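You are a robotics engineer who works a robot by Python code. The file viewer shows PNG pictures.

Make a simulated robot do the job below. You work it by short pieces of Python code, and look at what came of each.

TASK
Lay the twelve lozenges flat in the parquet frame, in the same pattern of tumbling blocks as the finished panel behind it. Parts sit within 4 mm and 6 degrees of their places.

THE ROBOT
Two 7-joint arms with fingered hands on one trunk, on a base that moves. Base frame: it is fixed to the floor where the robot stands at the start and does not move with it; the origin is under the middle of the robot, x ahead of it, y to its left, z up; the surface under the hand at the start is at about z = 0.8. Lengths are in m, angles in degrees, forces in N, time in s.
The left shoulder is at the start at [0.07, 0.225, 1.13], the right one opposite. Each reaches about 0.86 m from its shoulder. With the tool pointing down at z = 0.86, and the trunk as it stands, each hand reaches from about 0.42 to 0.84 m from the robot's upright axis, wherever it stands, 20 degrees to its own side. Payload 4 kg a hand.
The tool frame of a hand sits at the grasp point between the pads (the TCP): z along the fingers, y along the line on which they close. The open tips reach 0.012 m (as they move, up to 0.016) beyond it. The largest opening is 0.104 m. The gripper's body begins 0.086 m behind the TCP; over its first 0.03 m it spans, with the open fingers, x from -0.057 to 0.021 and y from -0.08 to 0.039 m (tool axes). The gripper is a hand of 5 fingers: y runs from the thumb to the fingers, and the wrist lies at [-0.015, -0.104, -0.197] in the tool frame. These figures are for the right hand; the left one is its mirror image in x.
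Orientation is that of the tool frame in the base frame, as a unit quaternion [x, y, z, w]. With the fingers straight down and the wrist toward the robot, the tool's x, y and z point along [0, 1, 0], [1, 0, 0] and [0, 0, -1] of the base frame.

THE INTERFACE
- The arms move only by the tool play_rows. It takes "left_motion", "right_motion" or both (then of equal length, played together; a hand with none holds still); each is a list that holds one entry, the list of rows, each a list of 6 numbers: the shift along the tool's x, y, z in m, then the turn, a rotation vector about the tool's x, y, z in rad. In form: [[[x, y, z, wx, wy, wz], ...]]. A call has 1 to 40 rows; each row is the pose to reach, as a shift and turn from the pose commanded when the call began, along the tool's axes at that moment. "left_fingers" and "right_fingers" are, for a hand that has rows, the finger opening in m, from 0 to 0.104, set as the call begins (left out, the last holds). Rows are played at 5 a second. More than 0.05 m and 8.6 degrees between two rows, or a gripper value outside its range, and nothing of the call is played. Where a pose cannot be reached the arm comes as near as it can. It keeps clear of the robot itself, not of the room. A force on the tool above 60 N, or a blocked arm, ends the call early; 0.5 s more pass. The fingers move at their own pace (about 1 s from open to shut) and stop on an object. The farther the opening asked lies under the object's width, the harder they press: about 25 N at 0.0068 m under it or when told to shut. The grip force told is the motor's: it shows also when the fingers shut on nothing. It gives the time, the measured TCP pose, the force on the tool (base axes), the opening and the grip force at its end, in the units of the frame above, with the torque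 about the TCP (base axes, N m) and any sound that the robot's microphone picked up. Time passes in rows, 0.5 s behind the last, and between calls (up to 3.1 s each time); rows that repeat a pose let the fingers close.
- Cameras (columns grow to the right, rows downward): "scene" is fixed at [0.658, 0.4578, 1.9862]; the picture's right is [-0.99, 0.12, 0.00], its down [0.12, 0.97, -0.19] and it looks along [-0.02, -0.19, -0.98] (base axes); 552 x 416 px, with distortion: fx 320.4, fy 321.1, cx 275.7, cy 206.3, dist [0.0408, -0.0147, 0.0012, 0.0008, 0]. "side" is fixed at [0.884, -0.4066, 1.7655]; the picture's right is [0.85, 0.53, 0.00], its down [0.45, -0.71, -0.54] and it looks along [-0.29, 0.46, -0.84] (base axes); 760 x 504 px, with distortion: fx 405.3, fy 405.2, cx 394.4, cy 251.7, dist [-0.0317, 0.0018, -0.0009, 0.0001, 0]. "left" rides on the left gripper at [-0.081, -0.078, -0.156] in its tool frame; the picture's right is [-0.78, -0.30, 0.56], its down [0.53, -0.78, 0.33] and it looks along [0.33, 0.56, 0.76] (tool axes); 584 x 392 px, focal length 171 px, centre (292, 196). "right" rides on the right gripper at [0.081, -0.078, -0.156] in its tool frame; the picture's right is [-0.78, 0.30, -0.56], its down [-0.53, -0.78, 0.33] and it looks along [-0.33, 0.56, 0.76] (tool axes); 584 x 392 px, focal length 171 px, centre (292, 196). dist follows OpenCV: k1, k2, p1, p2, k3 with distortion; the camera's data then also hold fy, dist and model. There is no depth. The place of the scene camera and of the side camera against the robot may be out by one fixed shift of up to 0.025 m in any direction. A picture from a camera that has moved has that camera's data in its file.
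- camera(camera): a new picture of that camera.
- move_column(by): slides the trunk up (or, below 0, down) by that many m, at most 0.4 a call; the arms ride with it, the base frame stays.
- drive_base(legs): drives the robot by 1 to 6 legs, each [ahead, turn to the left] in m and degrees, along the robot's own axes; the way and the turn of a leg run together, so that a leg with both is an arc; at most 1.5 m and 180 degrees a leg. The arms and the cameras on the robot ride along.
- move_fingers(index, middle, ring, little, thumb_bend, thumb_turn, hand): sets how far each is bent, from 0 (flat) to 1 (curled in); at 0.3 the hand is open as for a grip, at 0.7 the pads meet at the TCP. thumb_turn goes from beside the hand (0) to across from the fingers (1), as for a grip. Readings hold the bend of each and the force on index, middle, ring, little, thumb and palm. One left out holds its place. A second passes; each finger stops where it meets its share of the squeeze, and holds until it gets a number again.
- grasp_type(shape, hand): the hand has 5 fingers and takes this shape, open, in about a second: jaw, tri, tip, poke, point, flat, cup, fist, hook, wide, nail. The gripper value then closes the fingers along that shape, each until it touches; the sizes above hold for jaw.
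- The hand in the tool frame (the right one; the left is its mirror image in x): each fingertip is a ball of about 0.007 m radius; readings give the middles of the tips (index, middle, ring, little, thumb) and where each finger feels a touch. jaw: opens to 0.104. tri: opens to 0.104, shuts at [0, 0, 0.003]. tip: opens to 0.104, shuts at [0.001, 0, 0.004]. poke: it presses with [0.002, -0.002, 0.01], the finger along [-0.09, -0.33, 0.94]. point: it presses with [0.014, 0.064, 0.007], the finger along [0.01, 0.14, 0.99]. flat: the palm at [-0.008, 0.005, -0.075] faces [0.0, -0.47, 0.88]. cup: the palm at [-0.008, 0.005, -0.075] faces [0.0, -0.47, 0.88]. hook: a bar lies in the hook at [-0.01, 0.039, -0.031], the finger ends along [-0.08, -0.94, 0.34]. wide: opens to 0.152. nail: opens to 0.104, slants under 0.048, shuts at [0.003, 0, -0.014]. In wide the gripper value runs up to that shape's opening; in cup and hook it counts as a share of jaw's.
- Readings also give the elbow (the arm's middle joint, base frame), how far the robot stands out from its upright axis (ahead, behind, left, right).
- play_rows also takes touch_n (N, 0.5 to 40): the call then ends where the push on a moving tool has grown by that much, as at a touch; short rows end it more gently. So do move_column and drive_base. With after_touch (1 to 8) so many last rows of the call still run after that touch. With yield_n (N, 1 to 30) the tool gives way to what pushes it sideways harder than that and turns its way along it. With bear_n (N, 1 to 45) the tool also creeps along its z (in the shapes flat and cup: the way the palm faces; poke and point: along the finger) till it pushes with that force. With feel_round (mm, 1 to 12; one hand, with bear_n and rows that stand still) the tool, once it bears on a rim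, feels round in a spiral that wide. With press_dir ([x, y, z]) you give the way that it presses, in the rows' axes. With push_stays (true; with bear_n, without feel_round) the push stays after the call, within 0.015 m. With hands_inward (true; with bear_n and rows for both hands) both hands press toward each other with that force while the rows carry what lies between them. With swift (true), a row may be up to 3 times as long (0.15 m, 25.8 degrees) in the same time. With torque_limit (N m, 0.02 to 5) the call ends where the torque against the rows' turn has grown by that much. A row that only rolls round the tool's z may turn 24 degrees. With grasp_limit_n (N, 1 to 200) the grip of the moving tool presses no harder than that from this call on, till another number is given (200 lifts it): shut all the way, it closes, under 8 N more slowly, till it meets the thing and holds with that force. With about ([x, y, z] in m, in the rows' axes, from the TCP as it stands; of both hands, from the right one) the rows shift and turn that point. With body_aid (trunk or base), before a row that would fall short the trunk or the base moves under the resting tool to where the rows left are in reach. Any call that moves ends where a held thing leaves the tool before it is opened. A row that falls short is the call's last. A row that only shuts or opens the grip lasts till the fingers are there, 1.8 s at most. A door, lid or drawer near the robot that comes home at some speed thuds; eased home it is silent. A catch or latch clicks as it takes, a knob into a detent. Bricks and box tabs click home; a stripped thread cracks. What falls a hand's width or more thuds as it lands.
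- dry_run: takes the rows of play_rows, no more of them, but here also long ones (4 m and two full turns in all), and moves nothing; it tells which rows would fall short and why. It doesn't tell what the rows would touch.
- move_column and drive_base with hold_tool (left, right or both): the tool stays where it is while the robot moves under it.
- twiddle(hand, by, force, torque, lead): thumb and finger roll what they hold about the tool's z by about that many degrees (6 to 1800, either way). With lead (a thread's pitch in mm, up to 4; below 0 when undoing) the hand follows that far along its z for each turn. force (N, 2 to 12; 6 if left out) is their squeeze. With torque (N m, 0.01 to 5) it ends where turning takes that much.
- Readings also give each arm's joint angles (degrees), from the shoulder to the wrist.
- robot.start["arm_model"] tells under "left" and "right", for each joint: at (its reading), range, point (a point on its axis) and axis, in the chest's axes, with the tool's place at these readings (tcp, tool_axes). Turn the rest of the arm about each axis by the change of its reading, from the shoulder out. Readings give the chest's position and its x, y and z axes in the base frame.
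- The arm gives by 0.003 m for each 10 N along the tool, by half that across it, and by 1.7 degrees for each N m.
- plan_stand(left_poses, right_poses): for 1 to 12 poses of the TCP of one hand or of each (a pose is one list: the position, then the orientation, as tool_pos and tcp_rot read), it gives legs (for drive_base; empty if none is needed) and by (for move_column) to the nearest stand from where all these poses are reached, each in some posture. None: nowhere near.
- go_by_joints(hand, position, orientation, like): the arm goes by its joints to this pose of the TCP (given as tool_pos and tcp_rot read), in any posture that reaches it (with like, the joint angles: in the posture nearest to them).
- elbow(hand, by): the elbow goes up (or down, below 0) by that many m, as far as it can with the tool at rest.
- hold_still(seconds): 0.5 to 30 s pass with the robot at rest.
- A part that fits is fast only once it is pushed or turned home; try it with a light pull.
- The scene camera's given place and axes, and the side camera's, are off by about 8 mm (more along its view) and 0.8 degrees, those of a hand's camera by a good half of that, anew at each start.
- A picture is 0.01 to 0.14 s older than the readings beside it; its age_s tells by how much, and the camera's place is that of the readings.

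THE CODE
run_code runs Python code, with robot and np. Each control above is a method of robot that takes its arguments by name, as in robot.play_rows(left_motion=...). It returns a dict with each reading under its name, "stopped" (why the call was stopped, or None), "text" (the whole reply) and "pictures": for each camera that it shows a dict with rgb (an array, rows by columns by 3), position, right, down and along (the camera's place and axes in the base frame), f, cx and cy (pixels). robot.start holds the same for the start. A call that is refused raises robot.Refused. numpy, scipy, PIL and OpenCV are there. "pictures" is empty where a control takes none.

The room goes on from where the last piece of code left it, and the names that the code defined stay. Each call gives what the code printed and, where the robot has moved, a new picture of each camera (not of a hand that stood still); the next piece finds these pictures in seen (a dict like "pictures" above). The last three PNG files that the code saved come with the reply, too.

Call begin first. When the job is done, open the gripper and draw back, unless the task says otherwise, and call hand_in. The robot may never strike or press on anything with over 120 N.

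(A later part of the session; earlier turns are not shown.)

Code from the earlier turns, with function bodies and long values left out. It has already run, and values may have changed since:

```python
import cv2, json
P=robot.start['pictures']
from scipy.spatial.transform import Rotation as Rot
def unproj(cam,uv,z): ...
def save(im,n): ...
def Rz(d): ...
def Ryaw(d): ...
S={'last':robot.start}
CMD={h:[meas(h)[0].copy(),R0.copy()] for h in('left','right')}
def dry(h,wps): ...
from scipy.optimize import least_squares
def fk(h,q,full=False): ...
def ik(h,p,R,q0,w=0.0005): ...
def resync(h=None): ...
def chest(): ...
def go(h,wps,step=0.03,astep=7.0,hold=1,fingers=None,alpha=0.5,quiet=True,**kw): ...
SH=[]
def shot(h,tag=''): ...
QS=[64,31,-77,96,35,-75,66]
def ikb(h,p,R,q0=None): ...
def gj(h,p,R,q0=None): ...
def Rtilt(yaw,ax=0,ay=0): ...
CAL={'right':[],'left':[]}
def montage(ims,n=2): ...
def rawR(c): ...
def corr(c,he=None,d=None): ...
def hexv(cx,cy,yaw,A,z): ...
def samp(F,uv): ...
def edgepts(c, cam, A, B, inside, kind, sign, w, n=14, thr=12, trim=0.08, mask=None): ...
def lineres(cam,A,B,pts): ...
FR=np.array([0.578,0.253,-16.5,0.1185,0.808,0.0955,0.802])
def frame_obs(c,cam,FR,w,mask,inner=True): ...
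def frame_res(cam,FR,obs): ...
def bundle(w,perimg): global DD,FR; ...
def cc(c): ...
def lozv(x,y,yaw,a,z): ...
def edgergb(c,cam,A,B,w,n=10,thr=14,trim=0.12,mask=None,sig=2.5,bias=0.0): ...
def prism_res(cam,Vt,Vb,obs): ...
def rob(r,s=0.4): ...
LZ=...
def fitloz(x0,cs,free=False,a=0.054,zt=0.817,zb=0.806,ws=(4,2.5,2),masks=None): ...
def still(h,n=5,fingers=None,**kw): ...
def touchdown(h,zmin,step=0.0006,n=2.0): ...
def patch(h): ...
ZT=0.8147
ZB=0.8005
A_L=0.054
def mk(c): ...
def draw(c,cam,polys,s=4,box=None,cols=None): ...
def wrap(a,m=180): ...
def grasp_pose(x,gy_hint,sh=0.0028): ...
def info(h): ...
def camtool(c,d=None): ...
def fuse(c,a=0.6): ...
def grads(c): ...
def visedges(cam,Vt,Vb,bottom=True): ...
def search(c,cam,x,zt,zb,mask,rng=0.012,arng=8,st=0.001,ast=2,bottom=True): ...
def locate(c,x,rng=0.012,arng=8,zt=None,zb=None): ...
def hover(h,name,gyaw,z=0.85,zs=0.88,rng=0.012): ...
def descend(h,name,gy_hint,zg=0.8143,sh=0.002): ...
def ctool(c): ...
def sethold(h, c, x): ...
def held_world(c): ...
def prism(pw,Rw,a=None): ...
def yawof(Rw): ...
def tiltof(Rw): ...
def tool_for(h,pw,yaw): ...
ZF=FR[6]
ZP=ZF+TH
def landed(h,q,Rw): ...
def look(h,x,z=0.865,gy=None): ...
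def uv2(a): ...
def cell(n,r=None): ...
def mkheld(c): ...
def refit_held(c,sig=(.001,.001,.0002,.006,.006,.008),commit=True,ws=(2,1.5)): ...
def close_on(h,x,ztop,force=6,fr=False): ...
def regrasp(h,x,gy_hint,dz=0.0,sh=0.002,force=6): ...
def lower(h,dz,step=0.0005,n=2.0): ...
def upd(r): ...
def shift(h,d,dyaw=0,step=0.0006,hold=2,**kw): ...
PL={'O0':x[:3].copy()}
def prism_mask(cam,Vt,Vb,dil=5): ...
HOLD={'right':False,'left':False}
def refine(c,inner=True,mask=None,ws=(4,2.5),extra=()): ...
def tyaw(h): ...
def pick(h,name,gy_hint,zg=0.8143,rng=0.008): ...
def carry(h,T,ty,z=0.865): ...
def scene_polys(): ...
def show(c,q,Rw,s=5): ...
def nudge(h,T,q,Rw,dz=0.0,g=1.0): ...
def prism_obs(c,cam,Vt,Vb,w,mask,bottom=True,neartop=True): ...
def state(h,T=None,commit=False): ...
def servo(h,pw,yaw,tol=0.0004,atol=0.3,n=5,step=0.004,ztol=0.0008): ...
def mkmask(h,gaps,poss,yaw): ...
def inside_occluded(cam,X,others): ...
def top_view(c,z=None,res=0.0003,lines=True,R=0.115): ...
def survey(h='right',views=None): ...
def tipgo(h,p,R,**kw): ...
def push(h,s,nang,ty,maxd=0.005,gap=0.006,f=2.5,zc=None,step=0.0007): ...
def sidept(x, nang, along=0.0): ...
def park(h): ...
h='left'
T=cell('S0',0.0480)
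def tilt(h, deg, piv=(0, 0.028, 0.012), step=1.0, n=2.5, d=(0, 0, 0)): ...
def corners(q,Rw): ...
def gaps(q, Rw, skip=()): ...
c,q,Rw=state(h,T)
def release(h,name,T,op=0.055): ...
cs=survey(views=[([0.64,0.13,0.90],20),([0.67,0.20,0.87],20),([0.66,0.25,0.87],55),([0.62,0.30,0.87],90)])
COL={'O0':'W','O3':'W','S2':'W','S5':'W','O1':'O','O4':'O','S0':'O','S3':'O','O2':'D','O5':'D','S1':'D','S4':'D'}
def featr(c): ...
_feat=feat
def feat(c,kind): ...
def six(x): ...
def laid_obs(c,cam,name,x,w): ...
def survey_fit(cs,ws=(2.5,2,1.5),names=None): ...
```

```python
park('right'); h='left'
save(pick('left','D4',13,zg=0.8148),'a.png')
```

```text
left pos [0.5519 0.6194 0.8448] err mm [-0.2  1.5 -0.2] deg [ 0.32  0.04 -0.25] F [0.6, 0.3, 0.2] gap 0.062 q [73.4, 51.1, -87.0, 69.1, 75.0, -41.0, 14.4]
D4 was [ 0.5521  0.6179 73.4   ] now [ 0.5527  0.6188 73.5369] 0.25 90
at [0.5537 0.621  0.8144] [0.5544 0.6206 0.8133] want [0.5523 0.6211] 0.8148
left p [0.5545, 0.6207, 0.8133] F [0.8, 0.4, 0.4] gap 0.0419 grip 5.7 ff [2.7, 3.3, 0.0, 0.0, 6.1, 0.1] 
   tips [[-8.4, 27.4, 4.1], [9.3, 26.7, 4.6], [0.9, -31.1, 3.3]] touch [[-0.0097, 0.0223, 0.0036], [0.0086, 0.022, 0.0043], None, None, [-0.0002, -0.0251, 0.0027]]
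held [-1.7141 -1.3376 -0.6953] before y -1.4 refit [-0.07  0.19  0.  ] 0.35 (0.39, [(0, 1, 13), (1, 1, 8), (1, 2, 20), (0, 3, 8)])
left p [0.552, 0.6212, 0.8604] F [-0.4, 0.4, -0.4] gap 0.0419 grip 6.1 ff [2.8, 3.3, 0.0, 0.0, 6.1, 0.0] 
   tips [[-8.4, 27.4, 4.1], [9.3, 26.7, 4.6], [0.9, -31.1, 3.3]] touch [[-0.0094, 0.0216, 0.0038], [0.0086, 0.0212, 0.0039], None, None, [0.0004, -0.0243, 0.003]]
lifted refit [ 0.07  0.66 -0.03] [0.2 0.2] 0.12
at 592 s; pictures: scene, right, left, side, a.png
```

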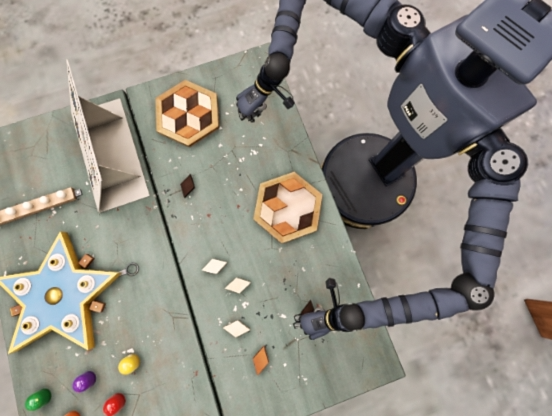

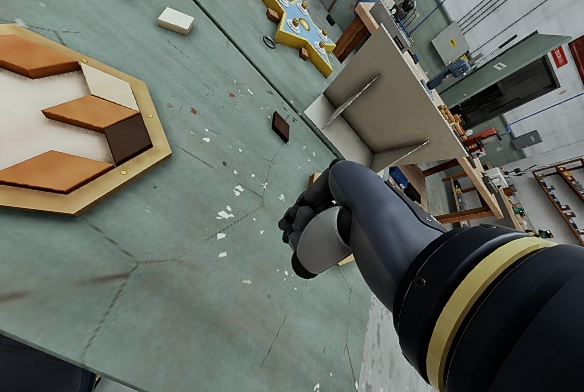

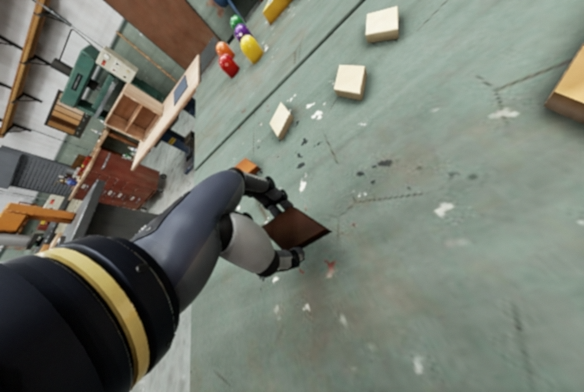

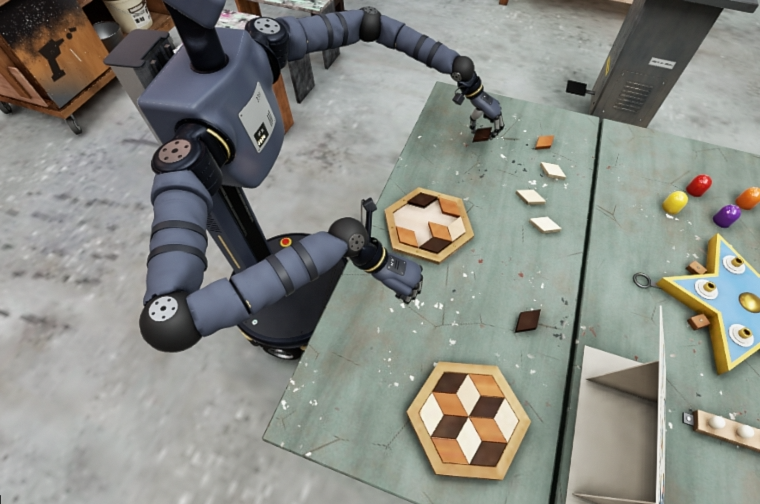

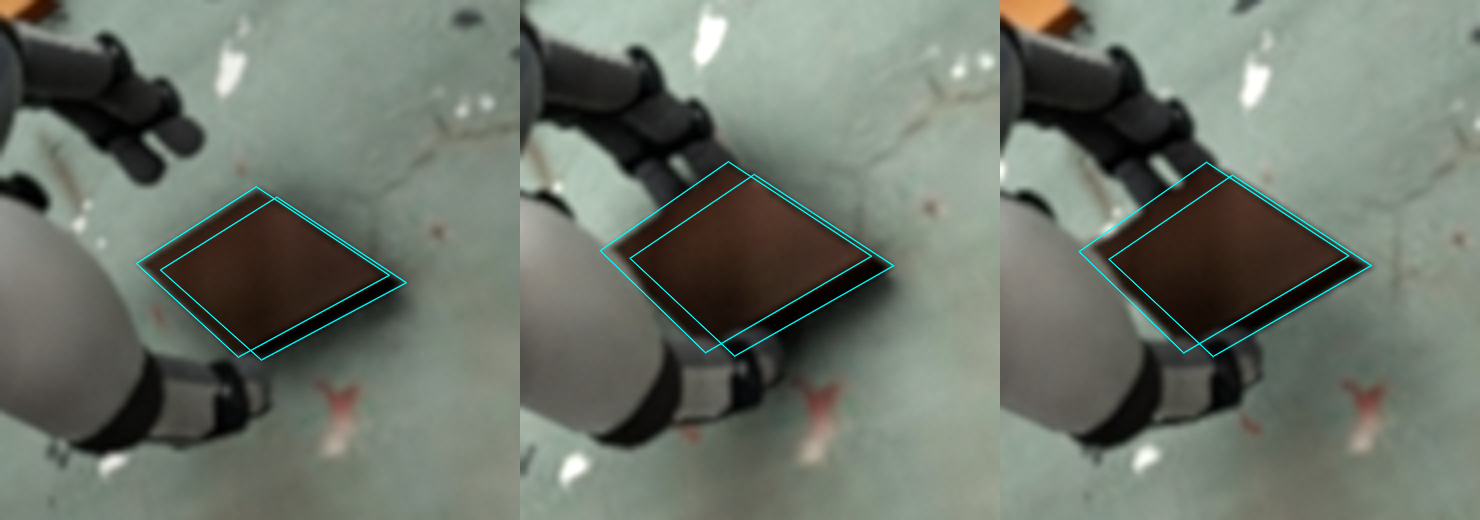

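```python
L0=dict(D2=[0.6273,0.0153,44.5],O1=[0.8067,0.0664,75],O2=[0.6075,0.4762,90],O3=[0.4604,0.478,20.4],D4=[0.5521,0.6179,73.4],W2=[0.8589,0.4216,10.7],W3=[0.782,0.4976,5.5],W1=[0.5088,0.0173,-87])
for hh in('left','right'):
  for gam in(1.0,2.2):
    out=[]
    cs0=[dict(c,f32=(255*(c['rgb']/255.)**gam).astype(np.float32)*(1 if gam==1 else 1.3)) for c in CAL[hh]]
    for k,v in L0.items():
        cs_=[c for c in cs0 if np.linalg.norm(c['position'][:2]-v[:2])<0.45]
        try:
            x,m,n=fitloz(v,cs_,free=True,zt=ZT,zb=ZB,ws=(2,2)); out.append('%s a%.1f zt%.1f zb%.1f r%.2f'%(k,x[3]*1000,x[4]*1000-800,x[5]*1000-800,m))
        except Exception as e: out.append(k+' -')
    print(hh,gam,' | '.join(out))
```

```text
left 1.0 D2 a52.7 zt15.2 zb1.4 r0.16 | O1 a54.6 zt14.9 zb0.9 r0.15 | O2 a54.1 zt14.8 zb0.5 r0.11 | O3 a54.6 zt14.3 zb0.7 r0.11 | D4 a53.4 zt14.4 zb1.8 r0.10 | W2 a55.9 zt15.3 zb-4.2 r0.12 | W3 a56.0 zt14.8 zb-0.7 r0.11 | W1 a54.6 zt14.8 zb2.5 r0.12
left 2.2 D2 a52.6 zt15.3 zb-0.9 r0.11 | O1 a53.5 zt15.6 zb-0.1 r0.10 | O2 a53.1 zt15.1 zb-0.9 r0.09 | O3 a53.5 zt14.7 zb-0.7 r0.12 | D4 a54.9 zt14.6 zb0.9 r0.09 | W2 a54.8 zt15.3 zb3.8 r0.08 | W3 a54.9 zt15.0 zb-1.6 r0.07 | W1 a53.9 zt15.0 zb2.5 r0.13
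right 1.0 D2 a53.0 zt15.3 zb0.1 r0.14 | O1 a53.4 zt15.7 zb0.8 r0.09 | O2 a53.3 zt15.4 zb0.0 r0.11 | O3 a54.2 zt14.7 zb0.1 r0.09 | D4 a53.6 zt15.1 zb0.6 r0.10 | W2 a54.8 zt15.9 zb-0.3 r0.12 | W3 a54.7 zt15.4 zb-0.2 r0.12 | W1 a54.0 zt15.0 zb2.3 r0.11
right 2.2 D2 a54.6 zt14.6 zb1.0 r0.10 | O1 a53.0 zt16.0 zb0.5 r0.11 | O2 a53.0 zt15.2 zb-0.6 r0.11 | O3 a53.8 zt15.0 zb-0.1 r0.11 | D4 a53.6 zt14.8 zb-0.2 r0.11 | W2 a54.5 zt15.9 zb-0.7 r0.11 | W3 a54.4 zt15.5 zb-0.6 r0.10 | W1 a53.8 zt15.1 zb2.3 r0.13
at 592 s; pictures: none, as the robot has not moved
```

```python
rec=[c for c in SH[-32:] if 'd' in c and np.linalg.norm(c['tp'][:2]-FR[:2])<0.16]
print([(c['h'][0],c['position'][:2].round(2).tolist()) for c in rec])
for name in('O0','O1','O2','O4','O5'):
    x=np.r_[PL[name],0,A_L]; cams=[cc(c) for c in rec]
    mod=lambda y:(lozv(*y[:3],y[4],ZP+y[3]),lozv(*y[:3],y[4],ZF))
    for w in(2,1.5):
        OB=[laid_obs(c,cam,name,x[:4],w) for c,cam in zip(rec,cams)]
        f=lambda y: np.concatenate([prism_res(cam,*mod(y),o) for cam,o in zip(cams,OB)])
        x=least_squares(lambda y: rob(f(y),0.4),x,x_scale=[.001,.001,1,.001,.001]).x
    print(name,'dz %.2f a %.2f r %.2f'%(x[3]*1000,x[4]*1000,np.linalg.norm(x[:2]-FR[:2])*1000),np.median(abs(f(x))))
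```

```text
[('r', [0.44, 0.26]), ('r', [0.52, 0.22]), ('r', [0.5, 0.26]), ('r', [0.48, 0.2]), ('r', [0.51, 0.23]), ('r', [0.57, 0.25]), ('r', [0.55, 0.23]), ('r', [0.54, 0.22]), ('l', [0.61, 0.11]), ('l', [0.62, 0.11]), ('l', [0.62, 0.11]), ('l', [0.62, 0.11]), ('l', [0.62, 0.11]), ('l', [0.62, 0.11]), ('l', [0.62, 0.11]), ('l', [0.61, 0.11]), ('l', [0.6, 0.1]), ('l', [0.61, 0.11]), ('r', [0.54, 0.18]), ('r', [0.57, 0.25]), ('r', [0.55, 0.23]), ('r', [0.54, 0.22])]
O0 dz 1.28 a 53.38 r 82.87 0.14404968503991988
O1 dz 0.12 a 54.04 r 83.67 0.15021864618103206
O2 dz -0.70 a 54.35 r 83.56 0.11488716977164147
O4 dz 0.30 a 53.81 r 83.04 0.22536862806149938
O5 dz 0.68 a 53.73 r 83.00 0.17554861490861098
at 592 s; pictures: none, as the robot has not moved
```

```python
TH=0.0147; ZB=0.8000; ZP=ZF+TH
survey_fit(cs)
def flat(T,hgt=0.0): return np.array([T[0],T[1],ZP+hgt]),Rz(T[2])
T=cell('S1',0.048); print(gaps(*flat(T)))
Tt=T.copy(); Tt[:2]+=-0.0012*uv2(13); print(gaps(*flat(Tt)))
carry(h,Tt,-17)
c=SH[-1]; print(refit_held(c,commit=False)[2:])
c,q,Rw=servo(h,[Tt[0],Tt[1],ZP+0.0175],Tt[2],step=0.006,tol=0.0005,atol=0.35); print(corners(q,Rw),gaps(q,Rw))
save(show(c,q,Rw,6),'a.png')
```

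```text
O0 radial -0.01 tang  0.47 yaw  0.45 res 0.18 279  corner heights [-1.8 -1.3 -1.2 -1.7]
O5 radial -0.33 tang  0.24 yaw  0.31 res 0.10 208  corner heights [-1.  -0.9 -1.  -1.1]
O2 radial -0.26 tang -0.02 yaw -0.06 res 0.11 260  corner heights [ 0.6 -0.3 -1.1 -0.3]
O1 radial -0.02 tang -0.26 yaw  0.05 res 0.16 278  corner heights [ 0.6 -0.5 -1.5 -0.4]
O4 radial -0.57 tang  0.54 yaw -0.10 res 0.25 229  corner heights [-1.4  0.8  0.1 -2.1]
S0 radial -0.22 tang -0.16 yaw  1.46 res 0.28 314  corner heights [-2.1 -2.  -0.5 -0.5]
{'O0': 0.99, 'O1': 1.39, 'S0': 0.93, 'wall': 0.93}
{'O0': 2.03, 'O1': 1.39, 'S0': 0.94, 'wall': 1.97}
left pos [0.6073 0.2713 0.8612] err mm [ 2.3 -1.1 -3.1] deg [ 0.23 -0.12 -0.14] F [0.0, 0.8, -0.1] gap 0.0419 q [75.3, 27.5, -89.9, 88.6, 60.0, -49.7, 29.3]
tool yaw -17.548119446032615
(array([-0.0003, -0.0007, -0.0001, -0.0009,  0.0021,  0.0112]), (0.26, [(0, 1, 13), (1, 1, 15), (1, 2, 20), (0, 3, 9)]))
 err [-0.66  0.58 -0.05] 0.11 tilt [0.  0.3] (refit [ 0.04  0.33 -0.04] 0.36 0.16 ) frame (0.05, 66) F [0.1, -0.4, 0.2]
 err [0.08 0.3  1.03] -0.38 tilt [0.6 0.7] (refit [-0.81 -2.33 -0.07] 0.44 0.22 ) frame (0.05, 66) F [0.1, -0.5, -0.7]
 err [0.28 0.27 0.18] 0.14 tilt [0.1 0.8] (refit [-0.83 -2.35 -0.06] 0.7 0.21 ) frame (0.05, 65) F [-0.3, -0.6, -1.4]
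[17.2 17.4 18.2 17.9] {'O0': 1.91, 'O1': 1.32, 'S0': 0.97, 'wall': 1.74}
at 599 s; pictures: scene, left, side, a.png
```

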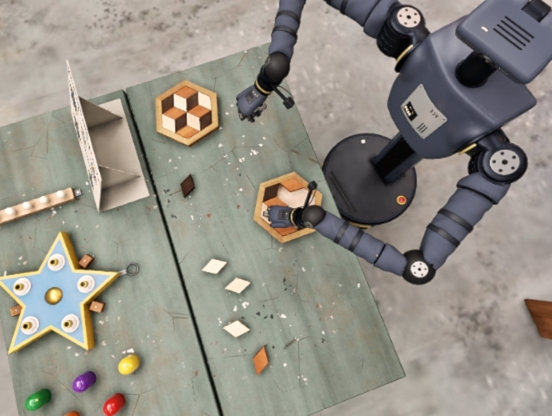

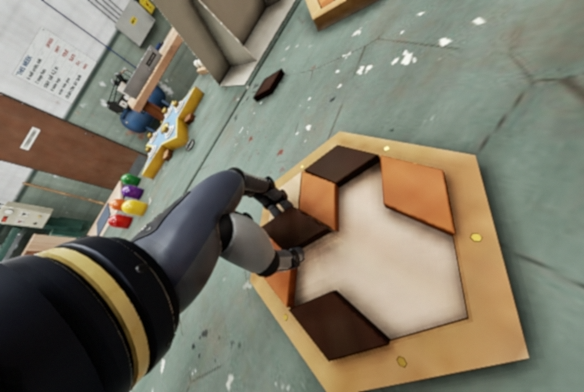

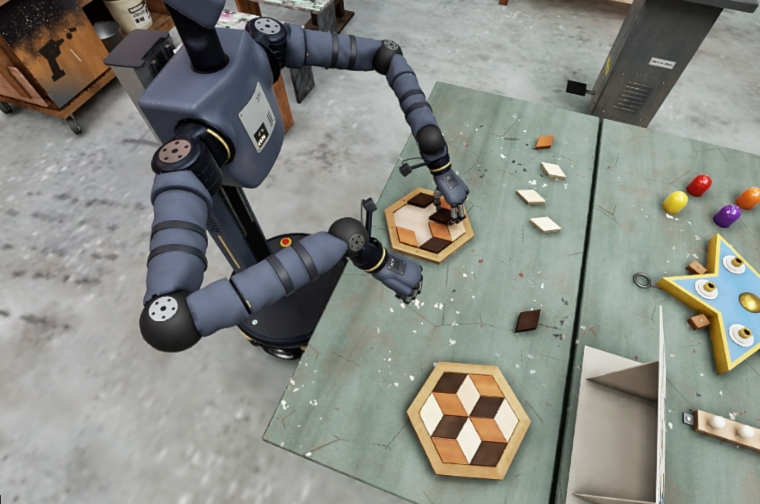

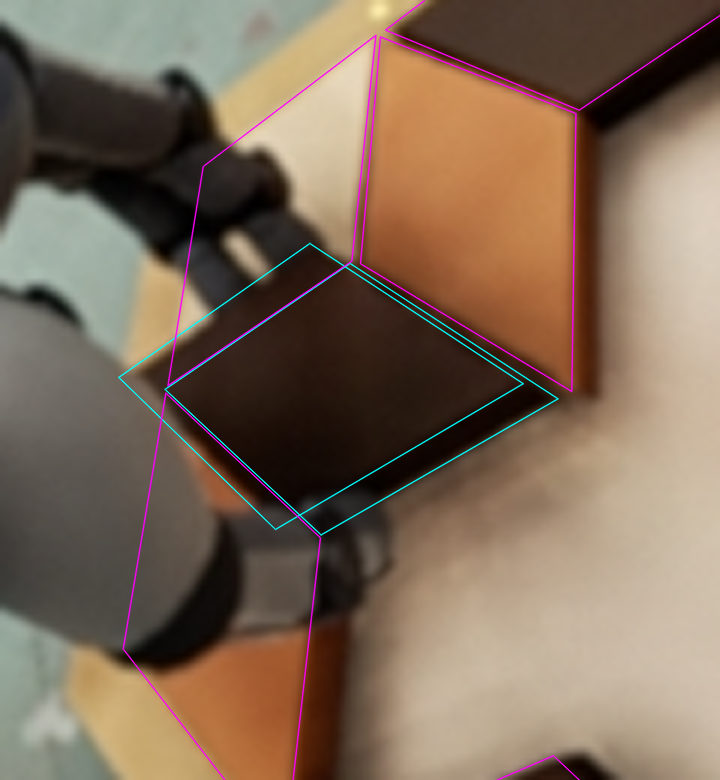

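```python
r=tilt(h,8,d=(0,0.0002,-0.0015),step=0.7); c,q,Rw=state(h,T); print(corners(q,Rw),gaps(q,Rw))
if not r.get('stopped'):
    r=lower(h,0.005,step=0.0004); c,q,Rw=state(h,T); print(corners(q,Rw),gaps(q,Rw))
save(show(c,q,Rw,6),'a.png')
```

```text
left p [0.6038, 0.2721, 0.8359] F [0.1, -0.8, -0.2] gap 0.0419 grip 5.7 ff [2.7, 3.2, 0.0, 0.0, 6.0, 0.0] 
   tips [[-8.4, 27.4, 4.1], [9.3, 26.7, 4.6], [0.9, -31.1, 3.3]] touch [[-0.0095, 0.0219, 0.0042], [0.0091, 0.0216, 0.0046], None, None, [-0.0004, -0.0254, 0.0026]]
piece [0.6021 0.2723] yaw 43.27 height 12.61 tilt [-7.4  2.8] (refit [-0.8  -2.28 -0.07] 0.56 res 0.27) frame (0.05, 57) | off [-2.72  0.37] 0.27
[15.6  9.4  9.9 16.1] {'O0': 1.9, 'O1': 1.45, 'S0': 0.92, 'wall': 1.86}
STOPPED: stopped in row 11 (left hand): the force on the tool changed by as much as was asked; the 
left p [0.6042, 0.2729, 0.8337] F [-0.7, -0.2, 1.0] gap 0.042 grip 5.9 ff [3.8, 3.5, 0.0, 0.1, 6.0, 0.1] 
   tips [[-8.4, 27.0, 3.8], [9.4, 26.6, 2.7], [1.4, -30.5, 2.1]] touch [[-0.0091, 0.0228, 0.0072], [0.0089, 0.0222, 0.0035], None, None, [0.0015, -0.0261, 0.0037]]
piece [0.6024 0.2728] yaw 43.32 height 9.84 tilt [-7.4  2.9] (refit [-0.79 -0.02 -0.01] -0.35 res 0.26) frame (0.05, 57) | off [-2.4   0.81] 0.32
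[12.8  6.6  7.2 13.3] {'O0': 1.75, 'O1': 1.06, 'S0': 1.27, 'wall': 1.33}
at 605 s; pictures: scene, left, side, a.png
```

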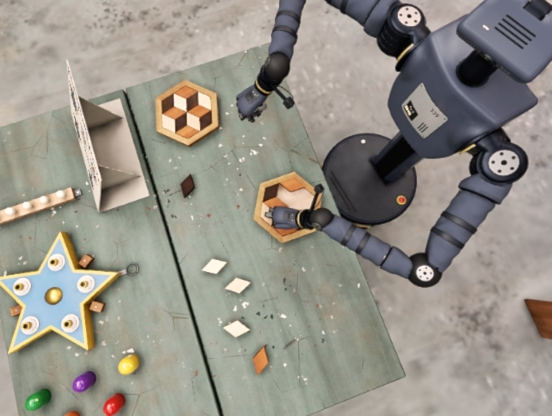

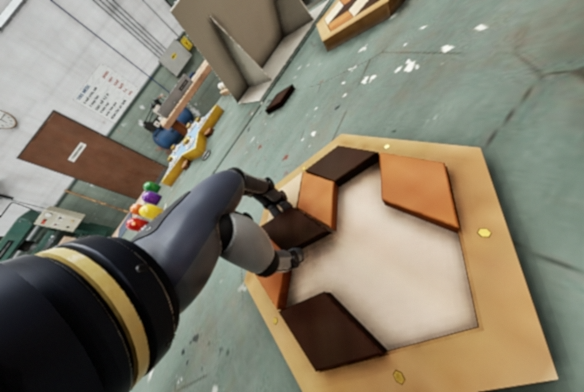

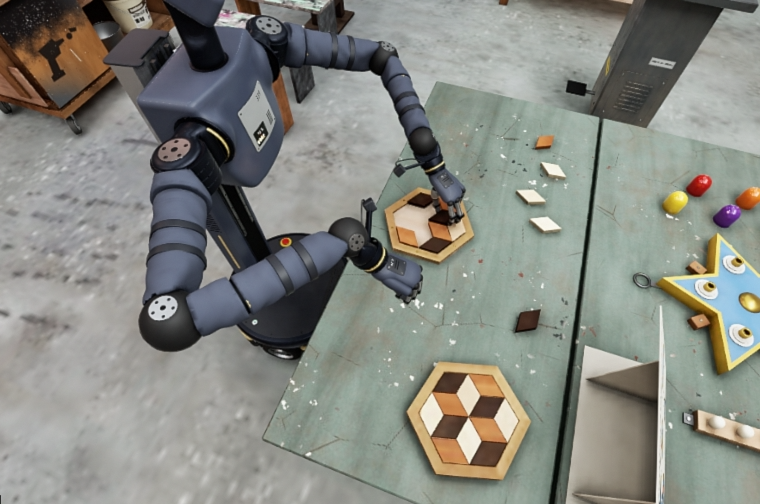

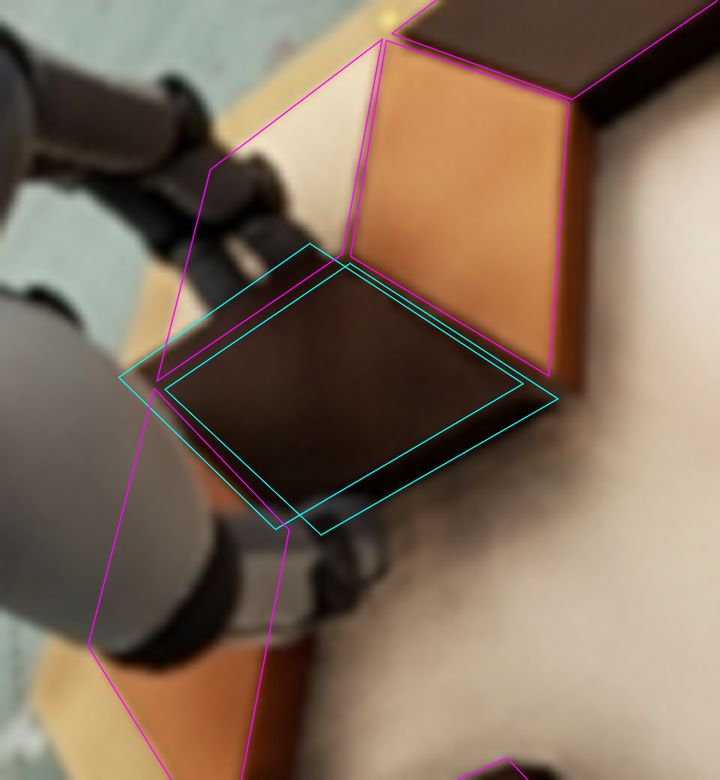

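```python
def release(h,name,T,op=0.055):
    still(h,4,op); HOLD[h]=False; info(h)
    shift(h,[0,0,0.018],step=0.004,hold=0)
    p=CMD[h][0].copy(); p[2]=0.868; go(h,[(p,Ryaw(tyaw(h)))],step=0.01,astep=3,hold=2,alpha=0,fingers=0.062)
    PL[name]=np.array(T,float); c=shot(h); refine(c); fuse(c)
    return draw(c,cc(c),scene_polys(),s=5,box=(205,165,335,295) if h=='right' else (249,165,379,295))
shift(h,[0,0,0.0003])
save(release(h,'S1',T),'a.png')
VIEWS=[([0.64,0.13,0.90],20),([0.67,0.20,0.87],20),([0.66,0.25,0.87],55),([0.62,0.30,0.87],90)]
park('left'); cs=survey(views=VIEWS)
save(np.hstack([top_view(cs[1]),top_view(cs[3],lines=False)]),'b.png')
```

```text
left p [0.6046, 0.2727, 0.8342] F [-0.5, 0.3, 0.0] gap 0.0554 grip 0.0 ff [0.1, 0.0, 0.0, 0.1, 0.1, 0.0] 
   tips [[-9.3, 35.6, 3.9], [7.5, 34.8, 3.3], [0.6, -34.6, 2.5]] touch None
(0.05, 70) (0.03, 44) (0.07, 54) (0.06, 50) 
O0 radial  0.09 tang  0.17 yaw  0.34 res 0.22 284  corner heights [-1.  -0.6 -1.2 -1.6]
O5 radial -0.28 tang  0.06 yaw  0.20 res 0.09 213  corner heights [-0.8 -1.  -0.9 -0.7]
O2 radial -0.24 tang -0.02 yaw -0.06 res 0.12 262  corner heights [ 0.  -0.5 -1.1 -0.6]
O1 radial  0.08 tang -0.08 yaw  0.17 res 0.15 274  corner heights [ 0.2 -0.1 -0.9 -0.5]
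O4 radial -0.51 tang  0.49 yaw -0.14 res 0.26 228  corner heights [-0.7  1.7  0.7 -1.7]
S0 radial -0.05 tang -0.31 yaw  1.89 res 0.33 317  corner heights [-3.  -1.6  0.3 -1. ]
S1 radial -0.67 tang  1.18 yaw -0.24 res 0.09 80  corner heights [1.4 2.  2.2 1.6]
at 619 s; pictures: scene, right, left, side, a.png, b.png
```

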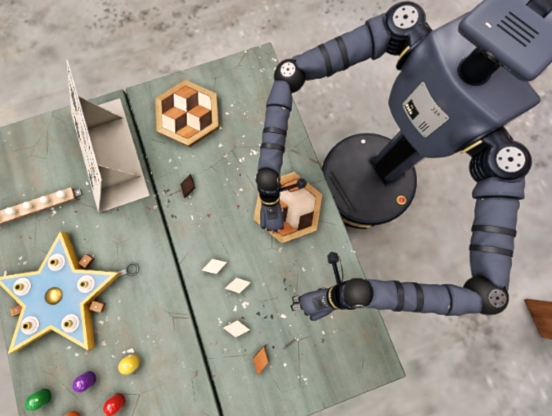

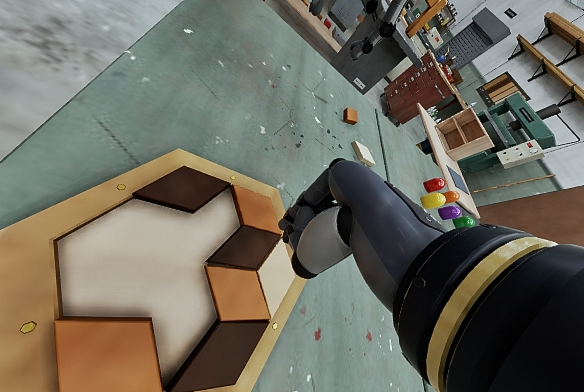

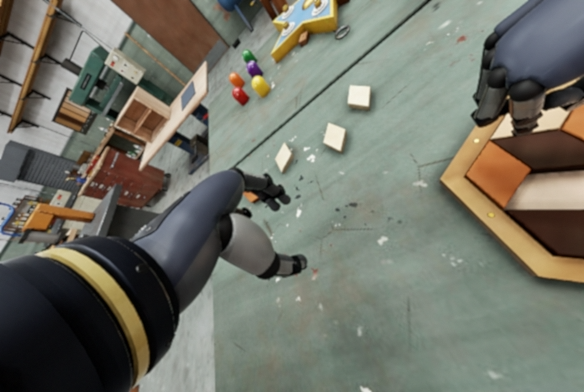

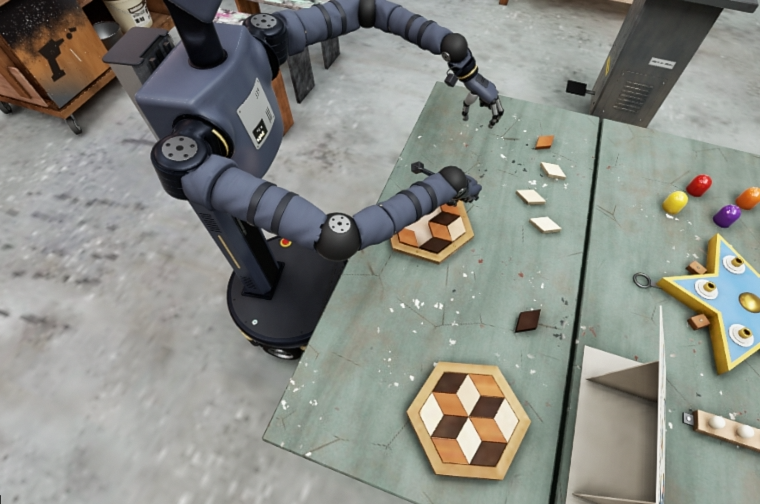

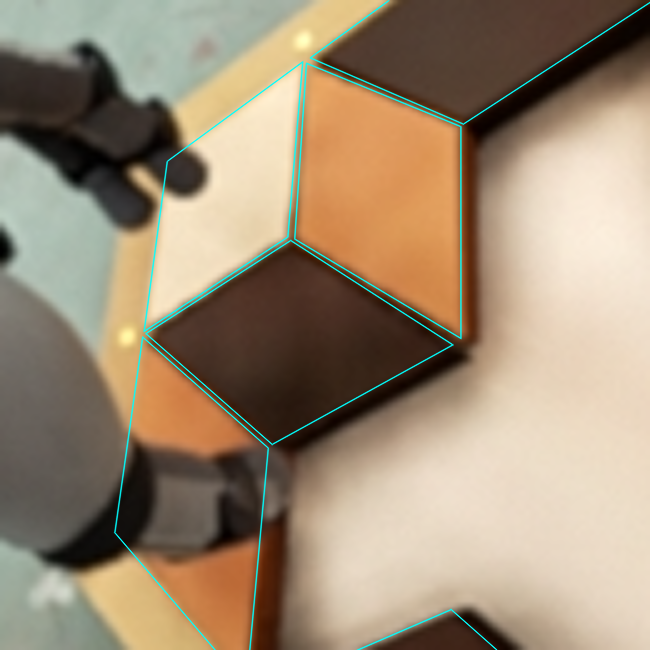

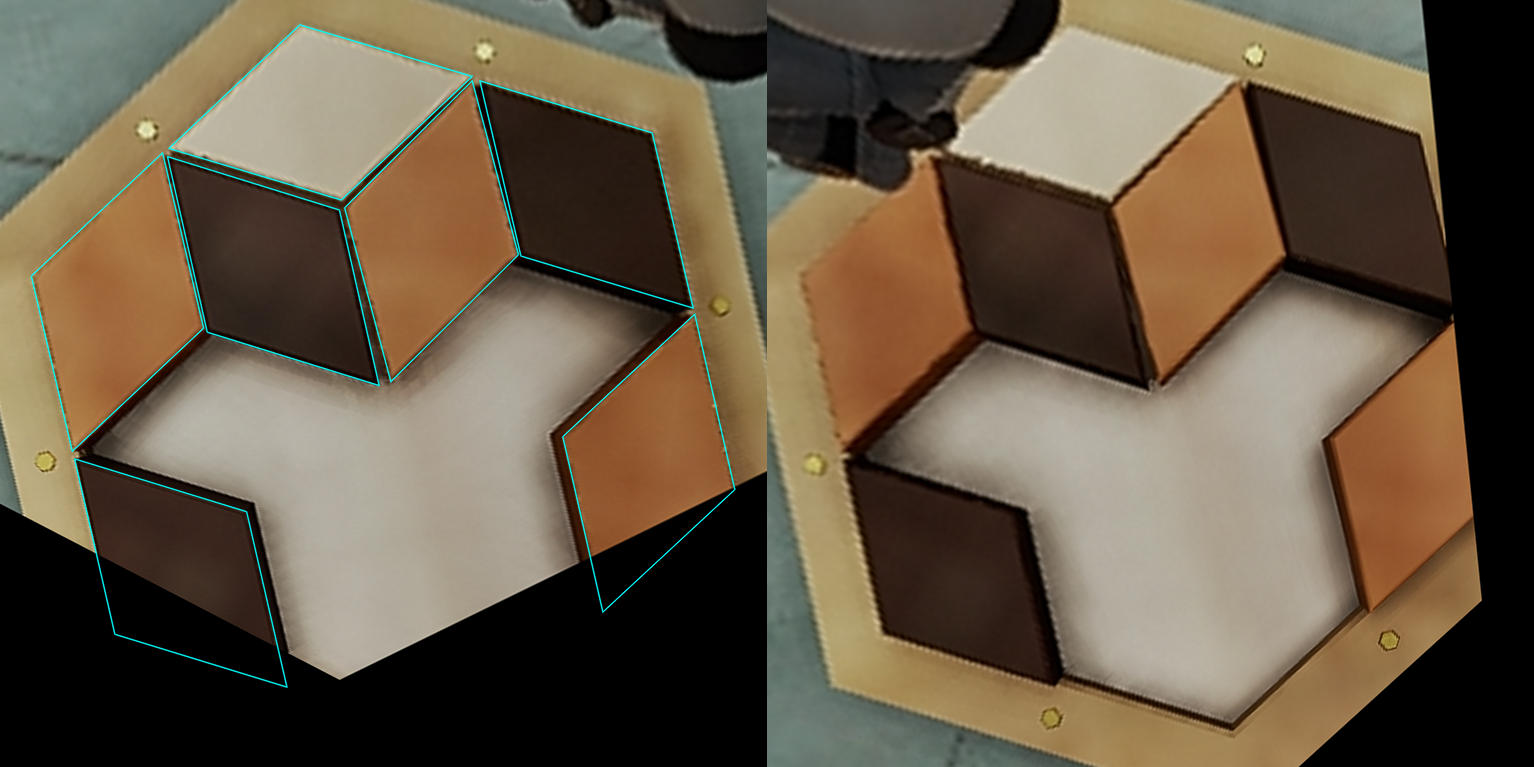

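```python
h='right'
push(h,sidept(PL['S0'],43,0.007),43,50,maxd=0.004,f=2.0)
push(h,sidept(PL['S1'],-17,-0.003),-17,40,maxd=0.005,f=2.0)
go(h,[(np.r_[CMD[h][0][:2],0.88],CMD[h][1])])
PL['S0']=cell('S0',0.048); PL['S1']=cell('S1',0.048)
cs=survey(views=VIEWS)
save(np.hstack([top_view(cs[1]),top_view(cs[3],lines=False)]),'b.png')
for n in('S2','S5'): print(n,gaps(*flat(cell(n,0.048))))
```

```text
STOPPED: stopped in row 16 (right hand): the force on the tool changed by as much as was asked; the
push 43 tip beyond first side mm -0.2 F [-1.3, -2.2, 1.1] 2.2 [0.0021, 0.0071, 0.0005]
STOPPED: stopped in row 16 (right hand): the force on the tool changed by as much as was asked; the
push -17 tip beyond first side mm 1.4 F [0.1, -1.1, 0.0] 0.0 None
(0.04, 71) (0.03, 44) (0.07, 55) (0.06, 50) 
O0 radial  0.08 tang  0.24 yaw  0.35 res 0.21 282  corner heights [-1.5 -0.3 -0.3 -1.5]
O5 radial -0.27 tang  0.10 yaw  0.25 res 0.09 214  corner heights [-0.8 -0.9 -1.1 -1. ]
O2 radial -0.25 tang -0.10 yaw -0.09 res 0.11 261  corner heights [ 0.  -0.5 -1.1 -0.5]
O1 radial  0.10 tang -0.23 yaw  0.03 res 0.16 272  corner heights [ 0.3 -0.4 -1.  -0.3]
O4 radial -0.56 tang  0.44 yaw -0.14 res 0.22 235  corner heights [-1.3  1.1  0.5 -1.9]
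S0 radial  0.67 tang  0.08 yaw  0.60 res 0.34 314  corner heights [-2.9 -2.6 -0.5 -0.9]
S1 radial  0.56 tang -0.95 yaw  0.47 res 0.06 80  corner heights [0.9 1.2 1.1 0.9]
S2 {'O2': 1.22, 'O1': 1.73, 'S0': 2.55, 'S1': 2.23, 'wall': 0.93}
S5 {'O5': 1.3, 'O4': 0.8, 'S0': 1.22, 'S1': 2.42, 'wall': 0.93}
at 645 s; pictures: scene, side, b.png
```

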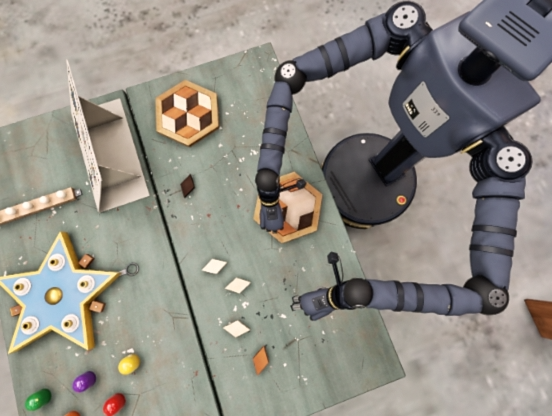

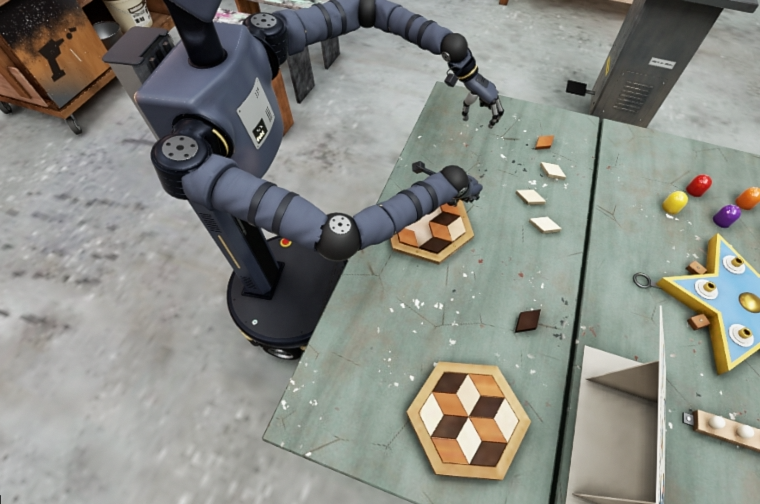

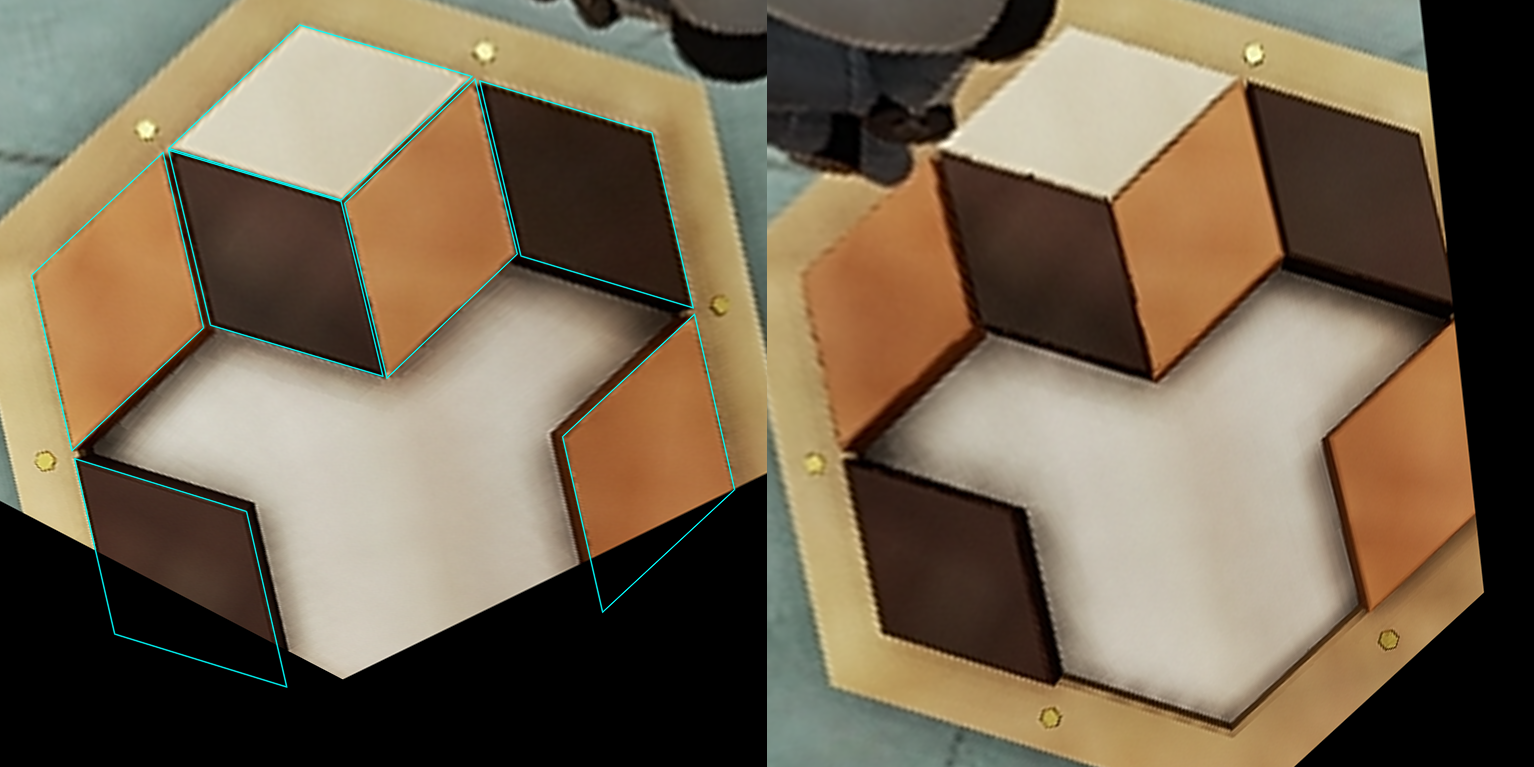

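```python
push(h,sidept(PL['O4'],223),223,50,maxd=0.004,f=2.5)
go(h,[(np.r_[CMD[h][0][:2],0.88],CMD[h][1])])
cs=survey(views=VIEWS); print(gaps(*flat(cell('S5',0.048))))
park('right')
def pose(x,y,z,yaw): return [x,y,z]+[float(v) for v in Rot.from_matrix(Ryaw(yaw)).as_quat()]
for n,ys in(('W3',(-54.5,65.5)),('W2',(-49,71)),('W4',(-68,52)),('O4',(8,-52))):
    for y in ys:
        r=robot.plan_stand(left_poses=[pose(*LZ[n][:2],z,y) for z in(0.814,0.87)]); print(n,y,r['text'])
for y in(11.6,-48.4): print('D3',y,robot.plan_stand(right_poses=[pose(*LZ['D3'][:2],z,y) for z in(0.814,0.87)])['text'])
```

```text
STOPPED: stopped in row 16 (right hand): the force on the tool changed by as much as was asked; the
push 223 tip beyond first side mm 2.5 F [2.9, 2.4, 0.1] 3.5 [0.0036, -0.0044, 0.0033]
(0.05, 71) (0.03, 44) (0.07, 55) (0.04, 49) 
O0 radial  0.06 tang  0.23 yaw  0.34 res 0.23 283  corner heights [-1.5 -0.6 -0.9 -1.8]
O5 radial -0.25 tang  0.16 yaw  0.25 res 0.09 208  corner heights [-0.8 -0.8 -1.1 -1.1]
O2 radial -0.28 tang -0.06 yaw -0.07 res 0.11 262  corner heights [ 0.3 -0.4 -1.2 -0.5]
O1 radial  0.05 tang -0.18 yaw  0.05 res 0.16 274  corner heights [ 0.1 -0.7 -1.4 -0.6]
O4 radial -0.97 tang -0.47 yaw -0.16 res 0.33 235  corner heights [-1.7  1.3  1.4 -1.6]
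S0 radial  0.71 tang -0.05 yaw  0.52 res 0.34 315  corner heights [-3.  -2.6 -0.3 -0.7]
S1 radial  0.57 tang -0.97 yaw  0.52 res 0.06 80  corner heights [0.7 1.  1.1 0.8]
{'O5': 1.35, 'O4': 0.91, 'S0': 1.18, 'S1': 2.42, 'wall': 0.93}
W3 -54.5 legs: [[0.3, 0.0]]
by: 0.0
W3 65.5 legs: [[0.225, 0.0]]
by: 0.0
W2 -49 legs: [[0.3, 0.0]]
by: -0.1
W2 71 legs: [[0.0, -14.0], [0.3092, 0.0], [0.0, 14.0]]
by: 0.0
W4 -68 legs: [[0.0, 21.8], [0.4039, 0.0], [0.0, -21.8]]
by: 0.0
W4 52 legs: [[0.3, 0.0]]
by: 0.0
O4 8 legs: [[0.3, 0.0]]
by: 0.0
O4 -52 legs: [[0.0, 11.3], [0.3824, 0.0], [0.0, -11.3]]
by: 0.0
D3 11.6 legs: [[0.225, 0.0]]
by: 0.0
D3 -48.4 legs: [[0.225, 0.0]]
by: -0.1
at 666 s; pictures: scene, right, side
```

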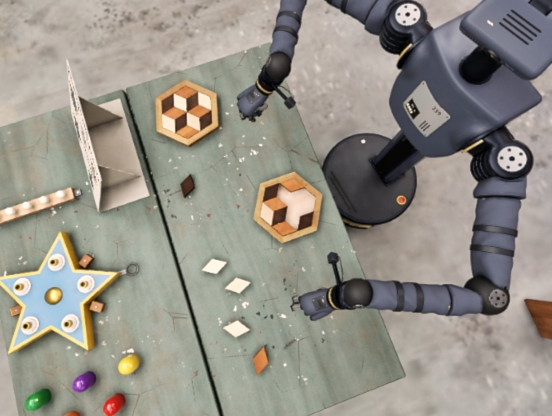

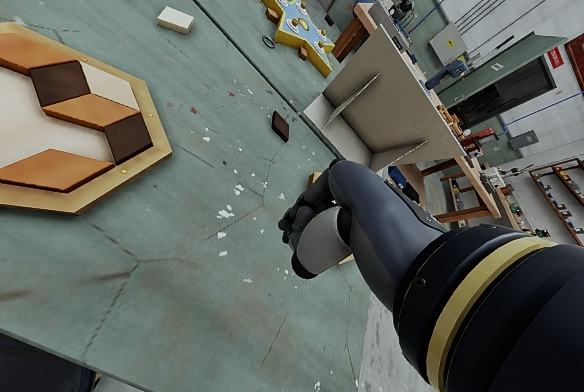

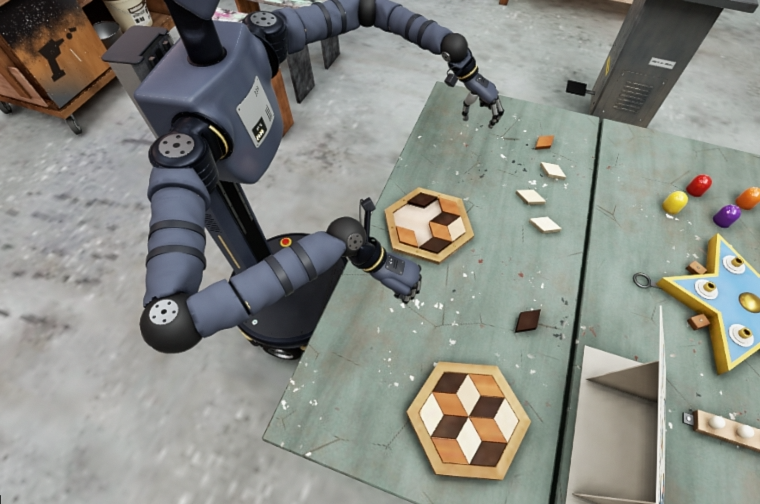

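```python
cL=corr(dict(P['left'],h='left'))
legs=unproj(cL,[[503,160],[338,294]],0.0); edge=unproj(cL,[[227,366],[350,272],[450,193],[583,92]],0.8)
e=edge[-1,:2]-edge[0,:2]; TA=np.degrees(np.arctan2(e[1],e[0]))+90; print('table normal',TA)
nt=lambda p: np.array([p[:2]@uv2(TA),p[:2]@uv2(TA+90)])
print('legs',[nt(p) for p in legs],'edge',[nt(p) for p in edge]); print('base',nt(np.array(S['last']['robot x, y, heading'])))
def ikstand(h,B,head,cz,p,yaw):
    Rc=Rz(head); return ik(h,Rc.T@(np.array(p)-np.r_[B,cz]),Rc.T@Ryaw(yaw),QS)
for n_,t_,head in((0.23,0.14,5),(0.23,0.14,-10),(0.23,0.2,-10)):
    B=n_*uv2(TA)+t_*uv2(TA+90); print('stand',n_,t_,head,B)
    for n,ys in(('W3',(-54.5,65.5)),('W2',(-49,71)),('W4',(-68,52)),('O4',(8,-52))):
        print('  ',n,[(y,int(o[0][3]),round(o[1],3),int(o[3])) for y in ys for o in [ikstand('left',B,head,1.10,[*LZ[n][:2],0.815],y)]])
for n_,t_,head in((0.23,0.14,30),(0.23,0.05,25)):
    B=n_*uv2(TA)+t_*uv2(TA+90)
    print('D3',n_,t_,head,[(y,int(o[0][3]),round(o[1],3),int(o[3])) for y in (11.6,-48) for o in [ikstand('right',B,head,1.10,[*LZ['D3'][:2],0.815],y)]])
```

```text
table normal 11.566446810818647
legs [array([ 0.5178, -0.4608]), array([0.4804, 0.6957])] edge [array([0.4177, 0.7832]), array([0.4167, 0.3433]), array([0.4196, 0.0921]), array([ 0.4177, -0.1462])]
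base [0.0726 0.0151]
stand 0.23 0.14 5 [0.1973 0.1833]
   W3 [(-54.5, 77, np.float64(0.0), 49), (65.5, 88, np.float64(0.0), 22)]
   W2 [(-49, 61, np.float64(0.0), 51), (71, 59, np.float64(0.0), 22)]
   W4 [(-68, 33, np.float64(0.0), 29), (52, 83, np.float64(0.0), 36)]
   O4 [(8, 81, np.float64(0.0), 62), (-52, 43, np.float64(0.0), 32)]
stand 0.23 0.14 -10 [0.1973 0.1833]
   W3 [(-54.5, 90, np.float64(0.0), 53), (65.5, 103, np.float64(0.0), 18)]
   W2 [(-49, 79, np.float64(0.0), 54), (71, 79, np.float64(0.0), 19)]
   W4 [(-68, 53, np.float64(0.0), 32), (52, 95, np.float64(0.0), 37)]
   O4 [(8, 89, np.float64(0.0), 46), (-52, 54, np.float64(0.0), 34)]
stand 0.23 0.2 -10 [0.1852 0.2421]
   W3 [(-54.5, 92, np.float64(0.0), 51), (65.5, 99, np.float64(0.0), 17)]
   W2 [(-49, 78, np.float64(0.0), 55), (71, 72, np.float64(0.0), 19)]
   W4 [(-68, 63, np.float64(0.0), 37), (52, 97, np.float64(0.0), 31)]
   O4 [(8, 97, np.float64(0.0), 46), (-52, 68, np.float64(0.0), 43)]
D3 0.23 0.14 30 [(11.6, 91, np.float64(0.0), 52), (-48, 80, np.float64(0.0), 23)]
D3 0.23 0.05 25 [(11.6, 86, np.float64(0.0), 47), (-48, 68, np.float64(0.0), 22)]
at 666 s; pictures: none, as the robot has not moved
```

```python
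def drive_to(x,y,head,back=False):
    x0,y0,h0=S['last']['robot x, y, heading']; d=np.hypot(x-x0,y-y0); a=np.degrees(np.arctan2(y-y0,x-x0))
    if back: a+=180; d=-d
    legs=[[0,float(wrap(a-h0,360))],[float(d),0],[0,float(wrap(head-a,360))]] if abs(d)>0.01 else [[0,float(wrap(head-h0,360))]]
    print(legs); r=upd(robot.drive_base(legs=legs)); resync(); print(r['robot x, y, heading'],r['chest position'],r['left_tool_pos'],r['right_tool_pos'])
    for k in CMD: CMD[k][1]=Ryaw(tyaw(k))
    return r
upd(robot.grasp_type(shape='tri',hand='right')); still('right',3,0.062)
r=drive_to(0.178,0.179,0); print(r['text'])
```

```text
[[0, 31.1163068914953], [0.18570971972408984, 0], [0, -53.71630689149529]]
[0.1797, 0.1758, 0.1] [0.177, 0.1769, 1.193] [0.8234, 0.4771, 0.962] [0.6946, -0.1203, 0.9623]
time_s: 674.4
left_tool_pos: [0.8234, 0.4771, 0.962]
left_tcp_rot: [0.75, 0.661, -0.002, 0.002]
left_wrist_force: [-0.2, -0.1, 0.3]
left_torque: [0.02, -0.02, 0.02]
left_finger_gap: 0.0624
left_grip_force: 0.1
left_shape: tri
left_bend: [0.46, 0.46, 0.95, 0.96, 0.46, 1.0]
left_finger forces: [0.0, 0.0, 0.1, 0.0, 0.0, 0.0]
left_fingertips: [[-0.0093, 0.0382, 0.0041], [0.0082, 0.0388, 0.0037], [0.0251, -0.0065, -0.0561], [0.0355, -0.0084, -0.0616], [0.0002, -0.0388, 0.0037]]
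left_joint angles: [80.1, 54.3, -81.6, 87.9, 66.2, -57.2, 31.3]
left_elbow: [0.4521, 0.658, 1.1584]
right_tool_pos: [0.6946, -0.1203, 0.9623]
right_tcp_rot: [0.704, 0.71, -0.002, 0.003]
right_wrist_force: [0.1, -0.7, 0.6]
right_torque: [-0.02, 0.0, 0.0]
right_finger_gap: 0.0627
right_grip_force: 0.1
right_shape: tri
right_bend: [0.46, 0.46, 0.95, 0.96, 0.46, 0.99]
right_finger forces: [0.1, 0.0, 0.0, 0.1, 0.0, 0.0]
right_fingertips: [[0.0084, 0.0383, 0.0038], [-0.0089, 0.0383, 0.0047], [-0.0248, -0.007, -0.0547], [-0.0373, -0.0076, -0.0618], [-0.0003, -0.039, 0.003]]
right_joint angles: [82.7, 71.2, -88.1, 119.9, 55.1, -64.0, 56.2]
right_elbow: [0.3707, -0.3528, 1.1778]
trunk travel left (down, up): [-0.688, 0.252]
robot x, y, heading: [0.1797, 0.1758, 0.1]
stands out: [0.72, 0.27, 0.551, 0.599]
chest position: [0.177, 0.1769, 1.193]
chest axes: [[1.0, 0.0017, -0.0002], [-0.0017, 1.0, 0.0002], [0.0002, -0.0002, 1.0]]
at 674 s; pictures: scene, right, left, side
```

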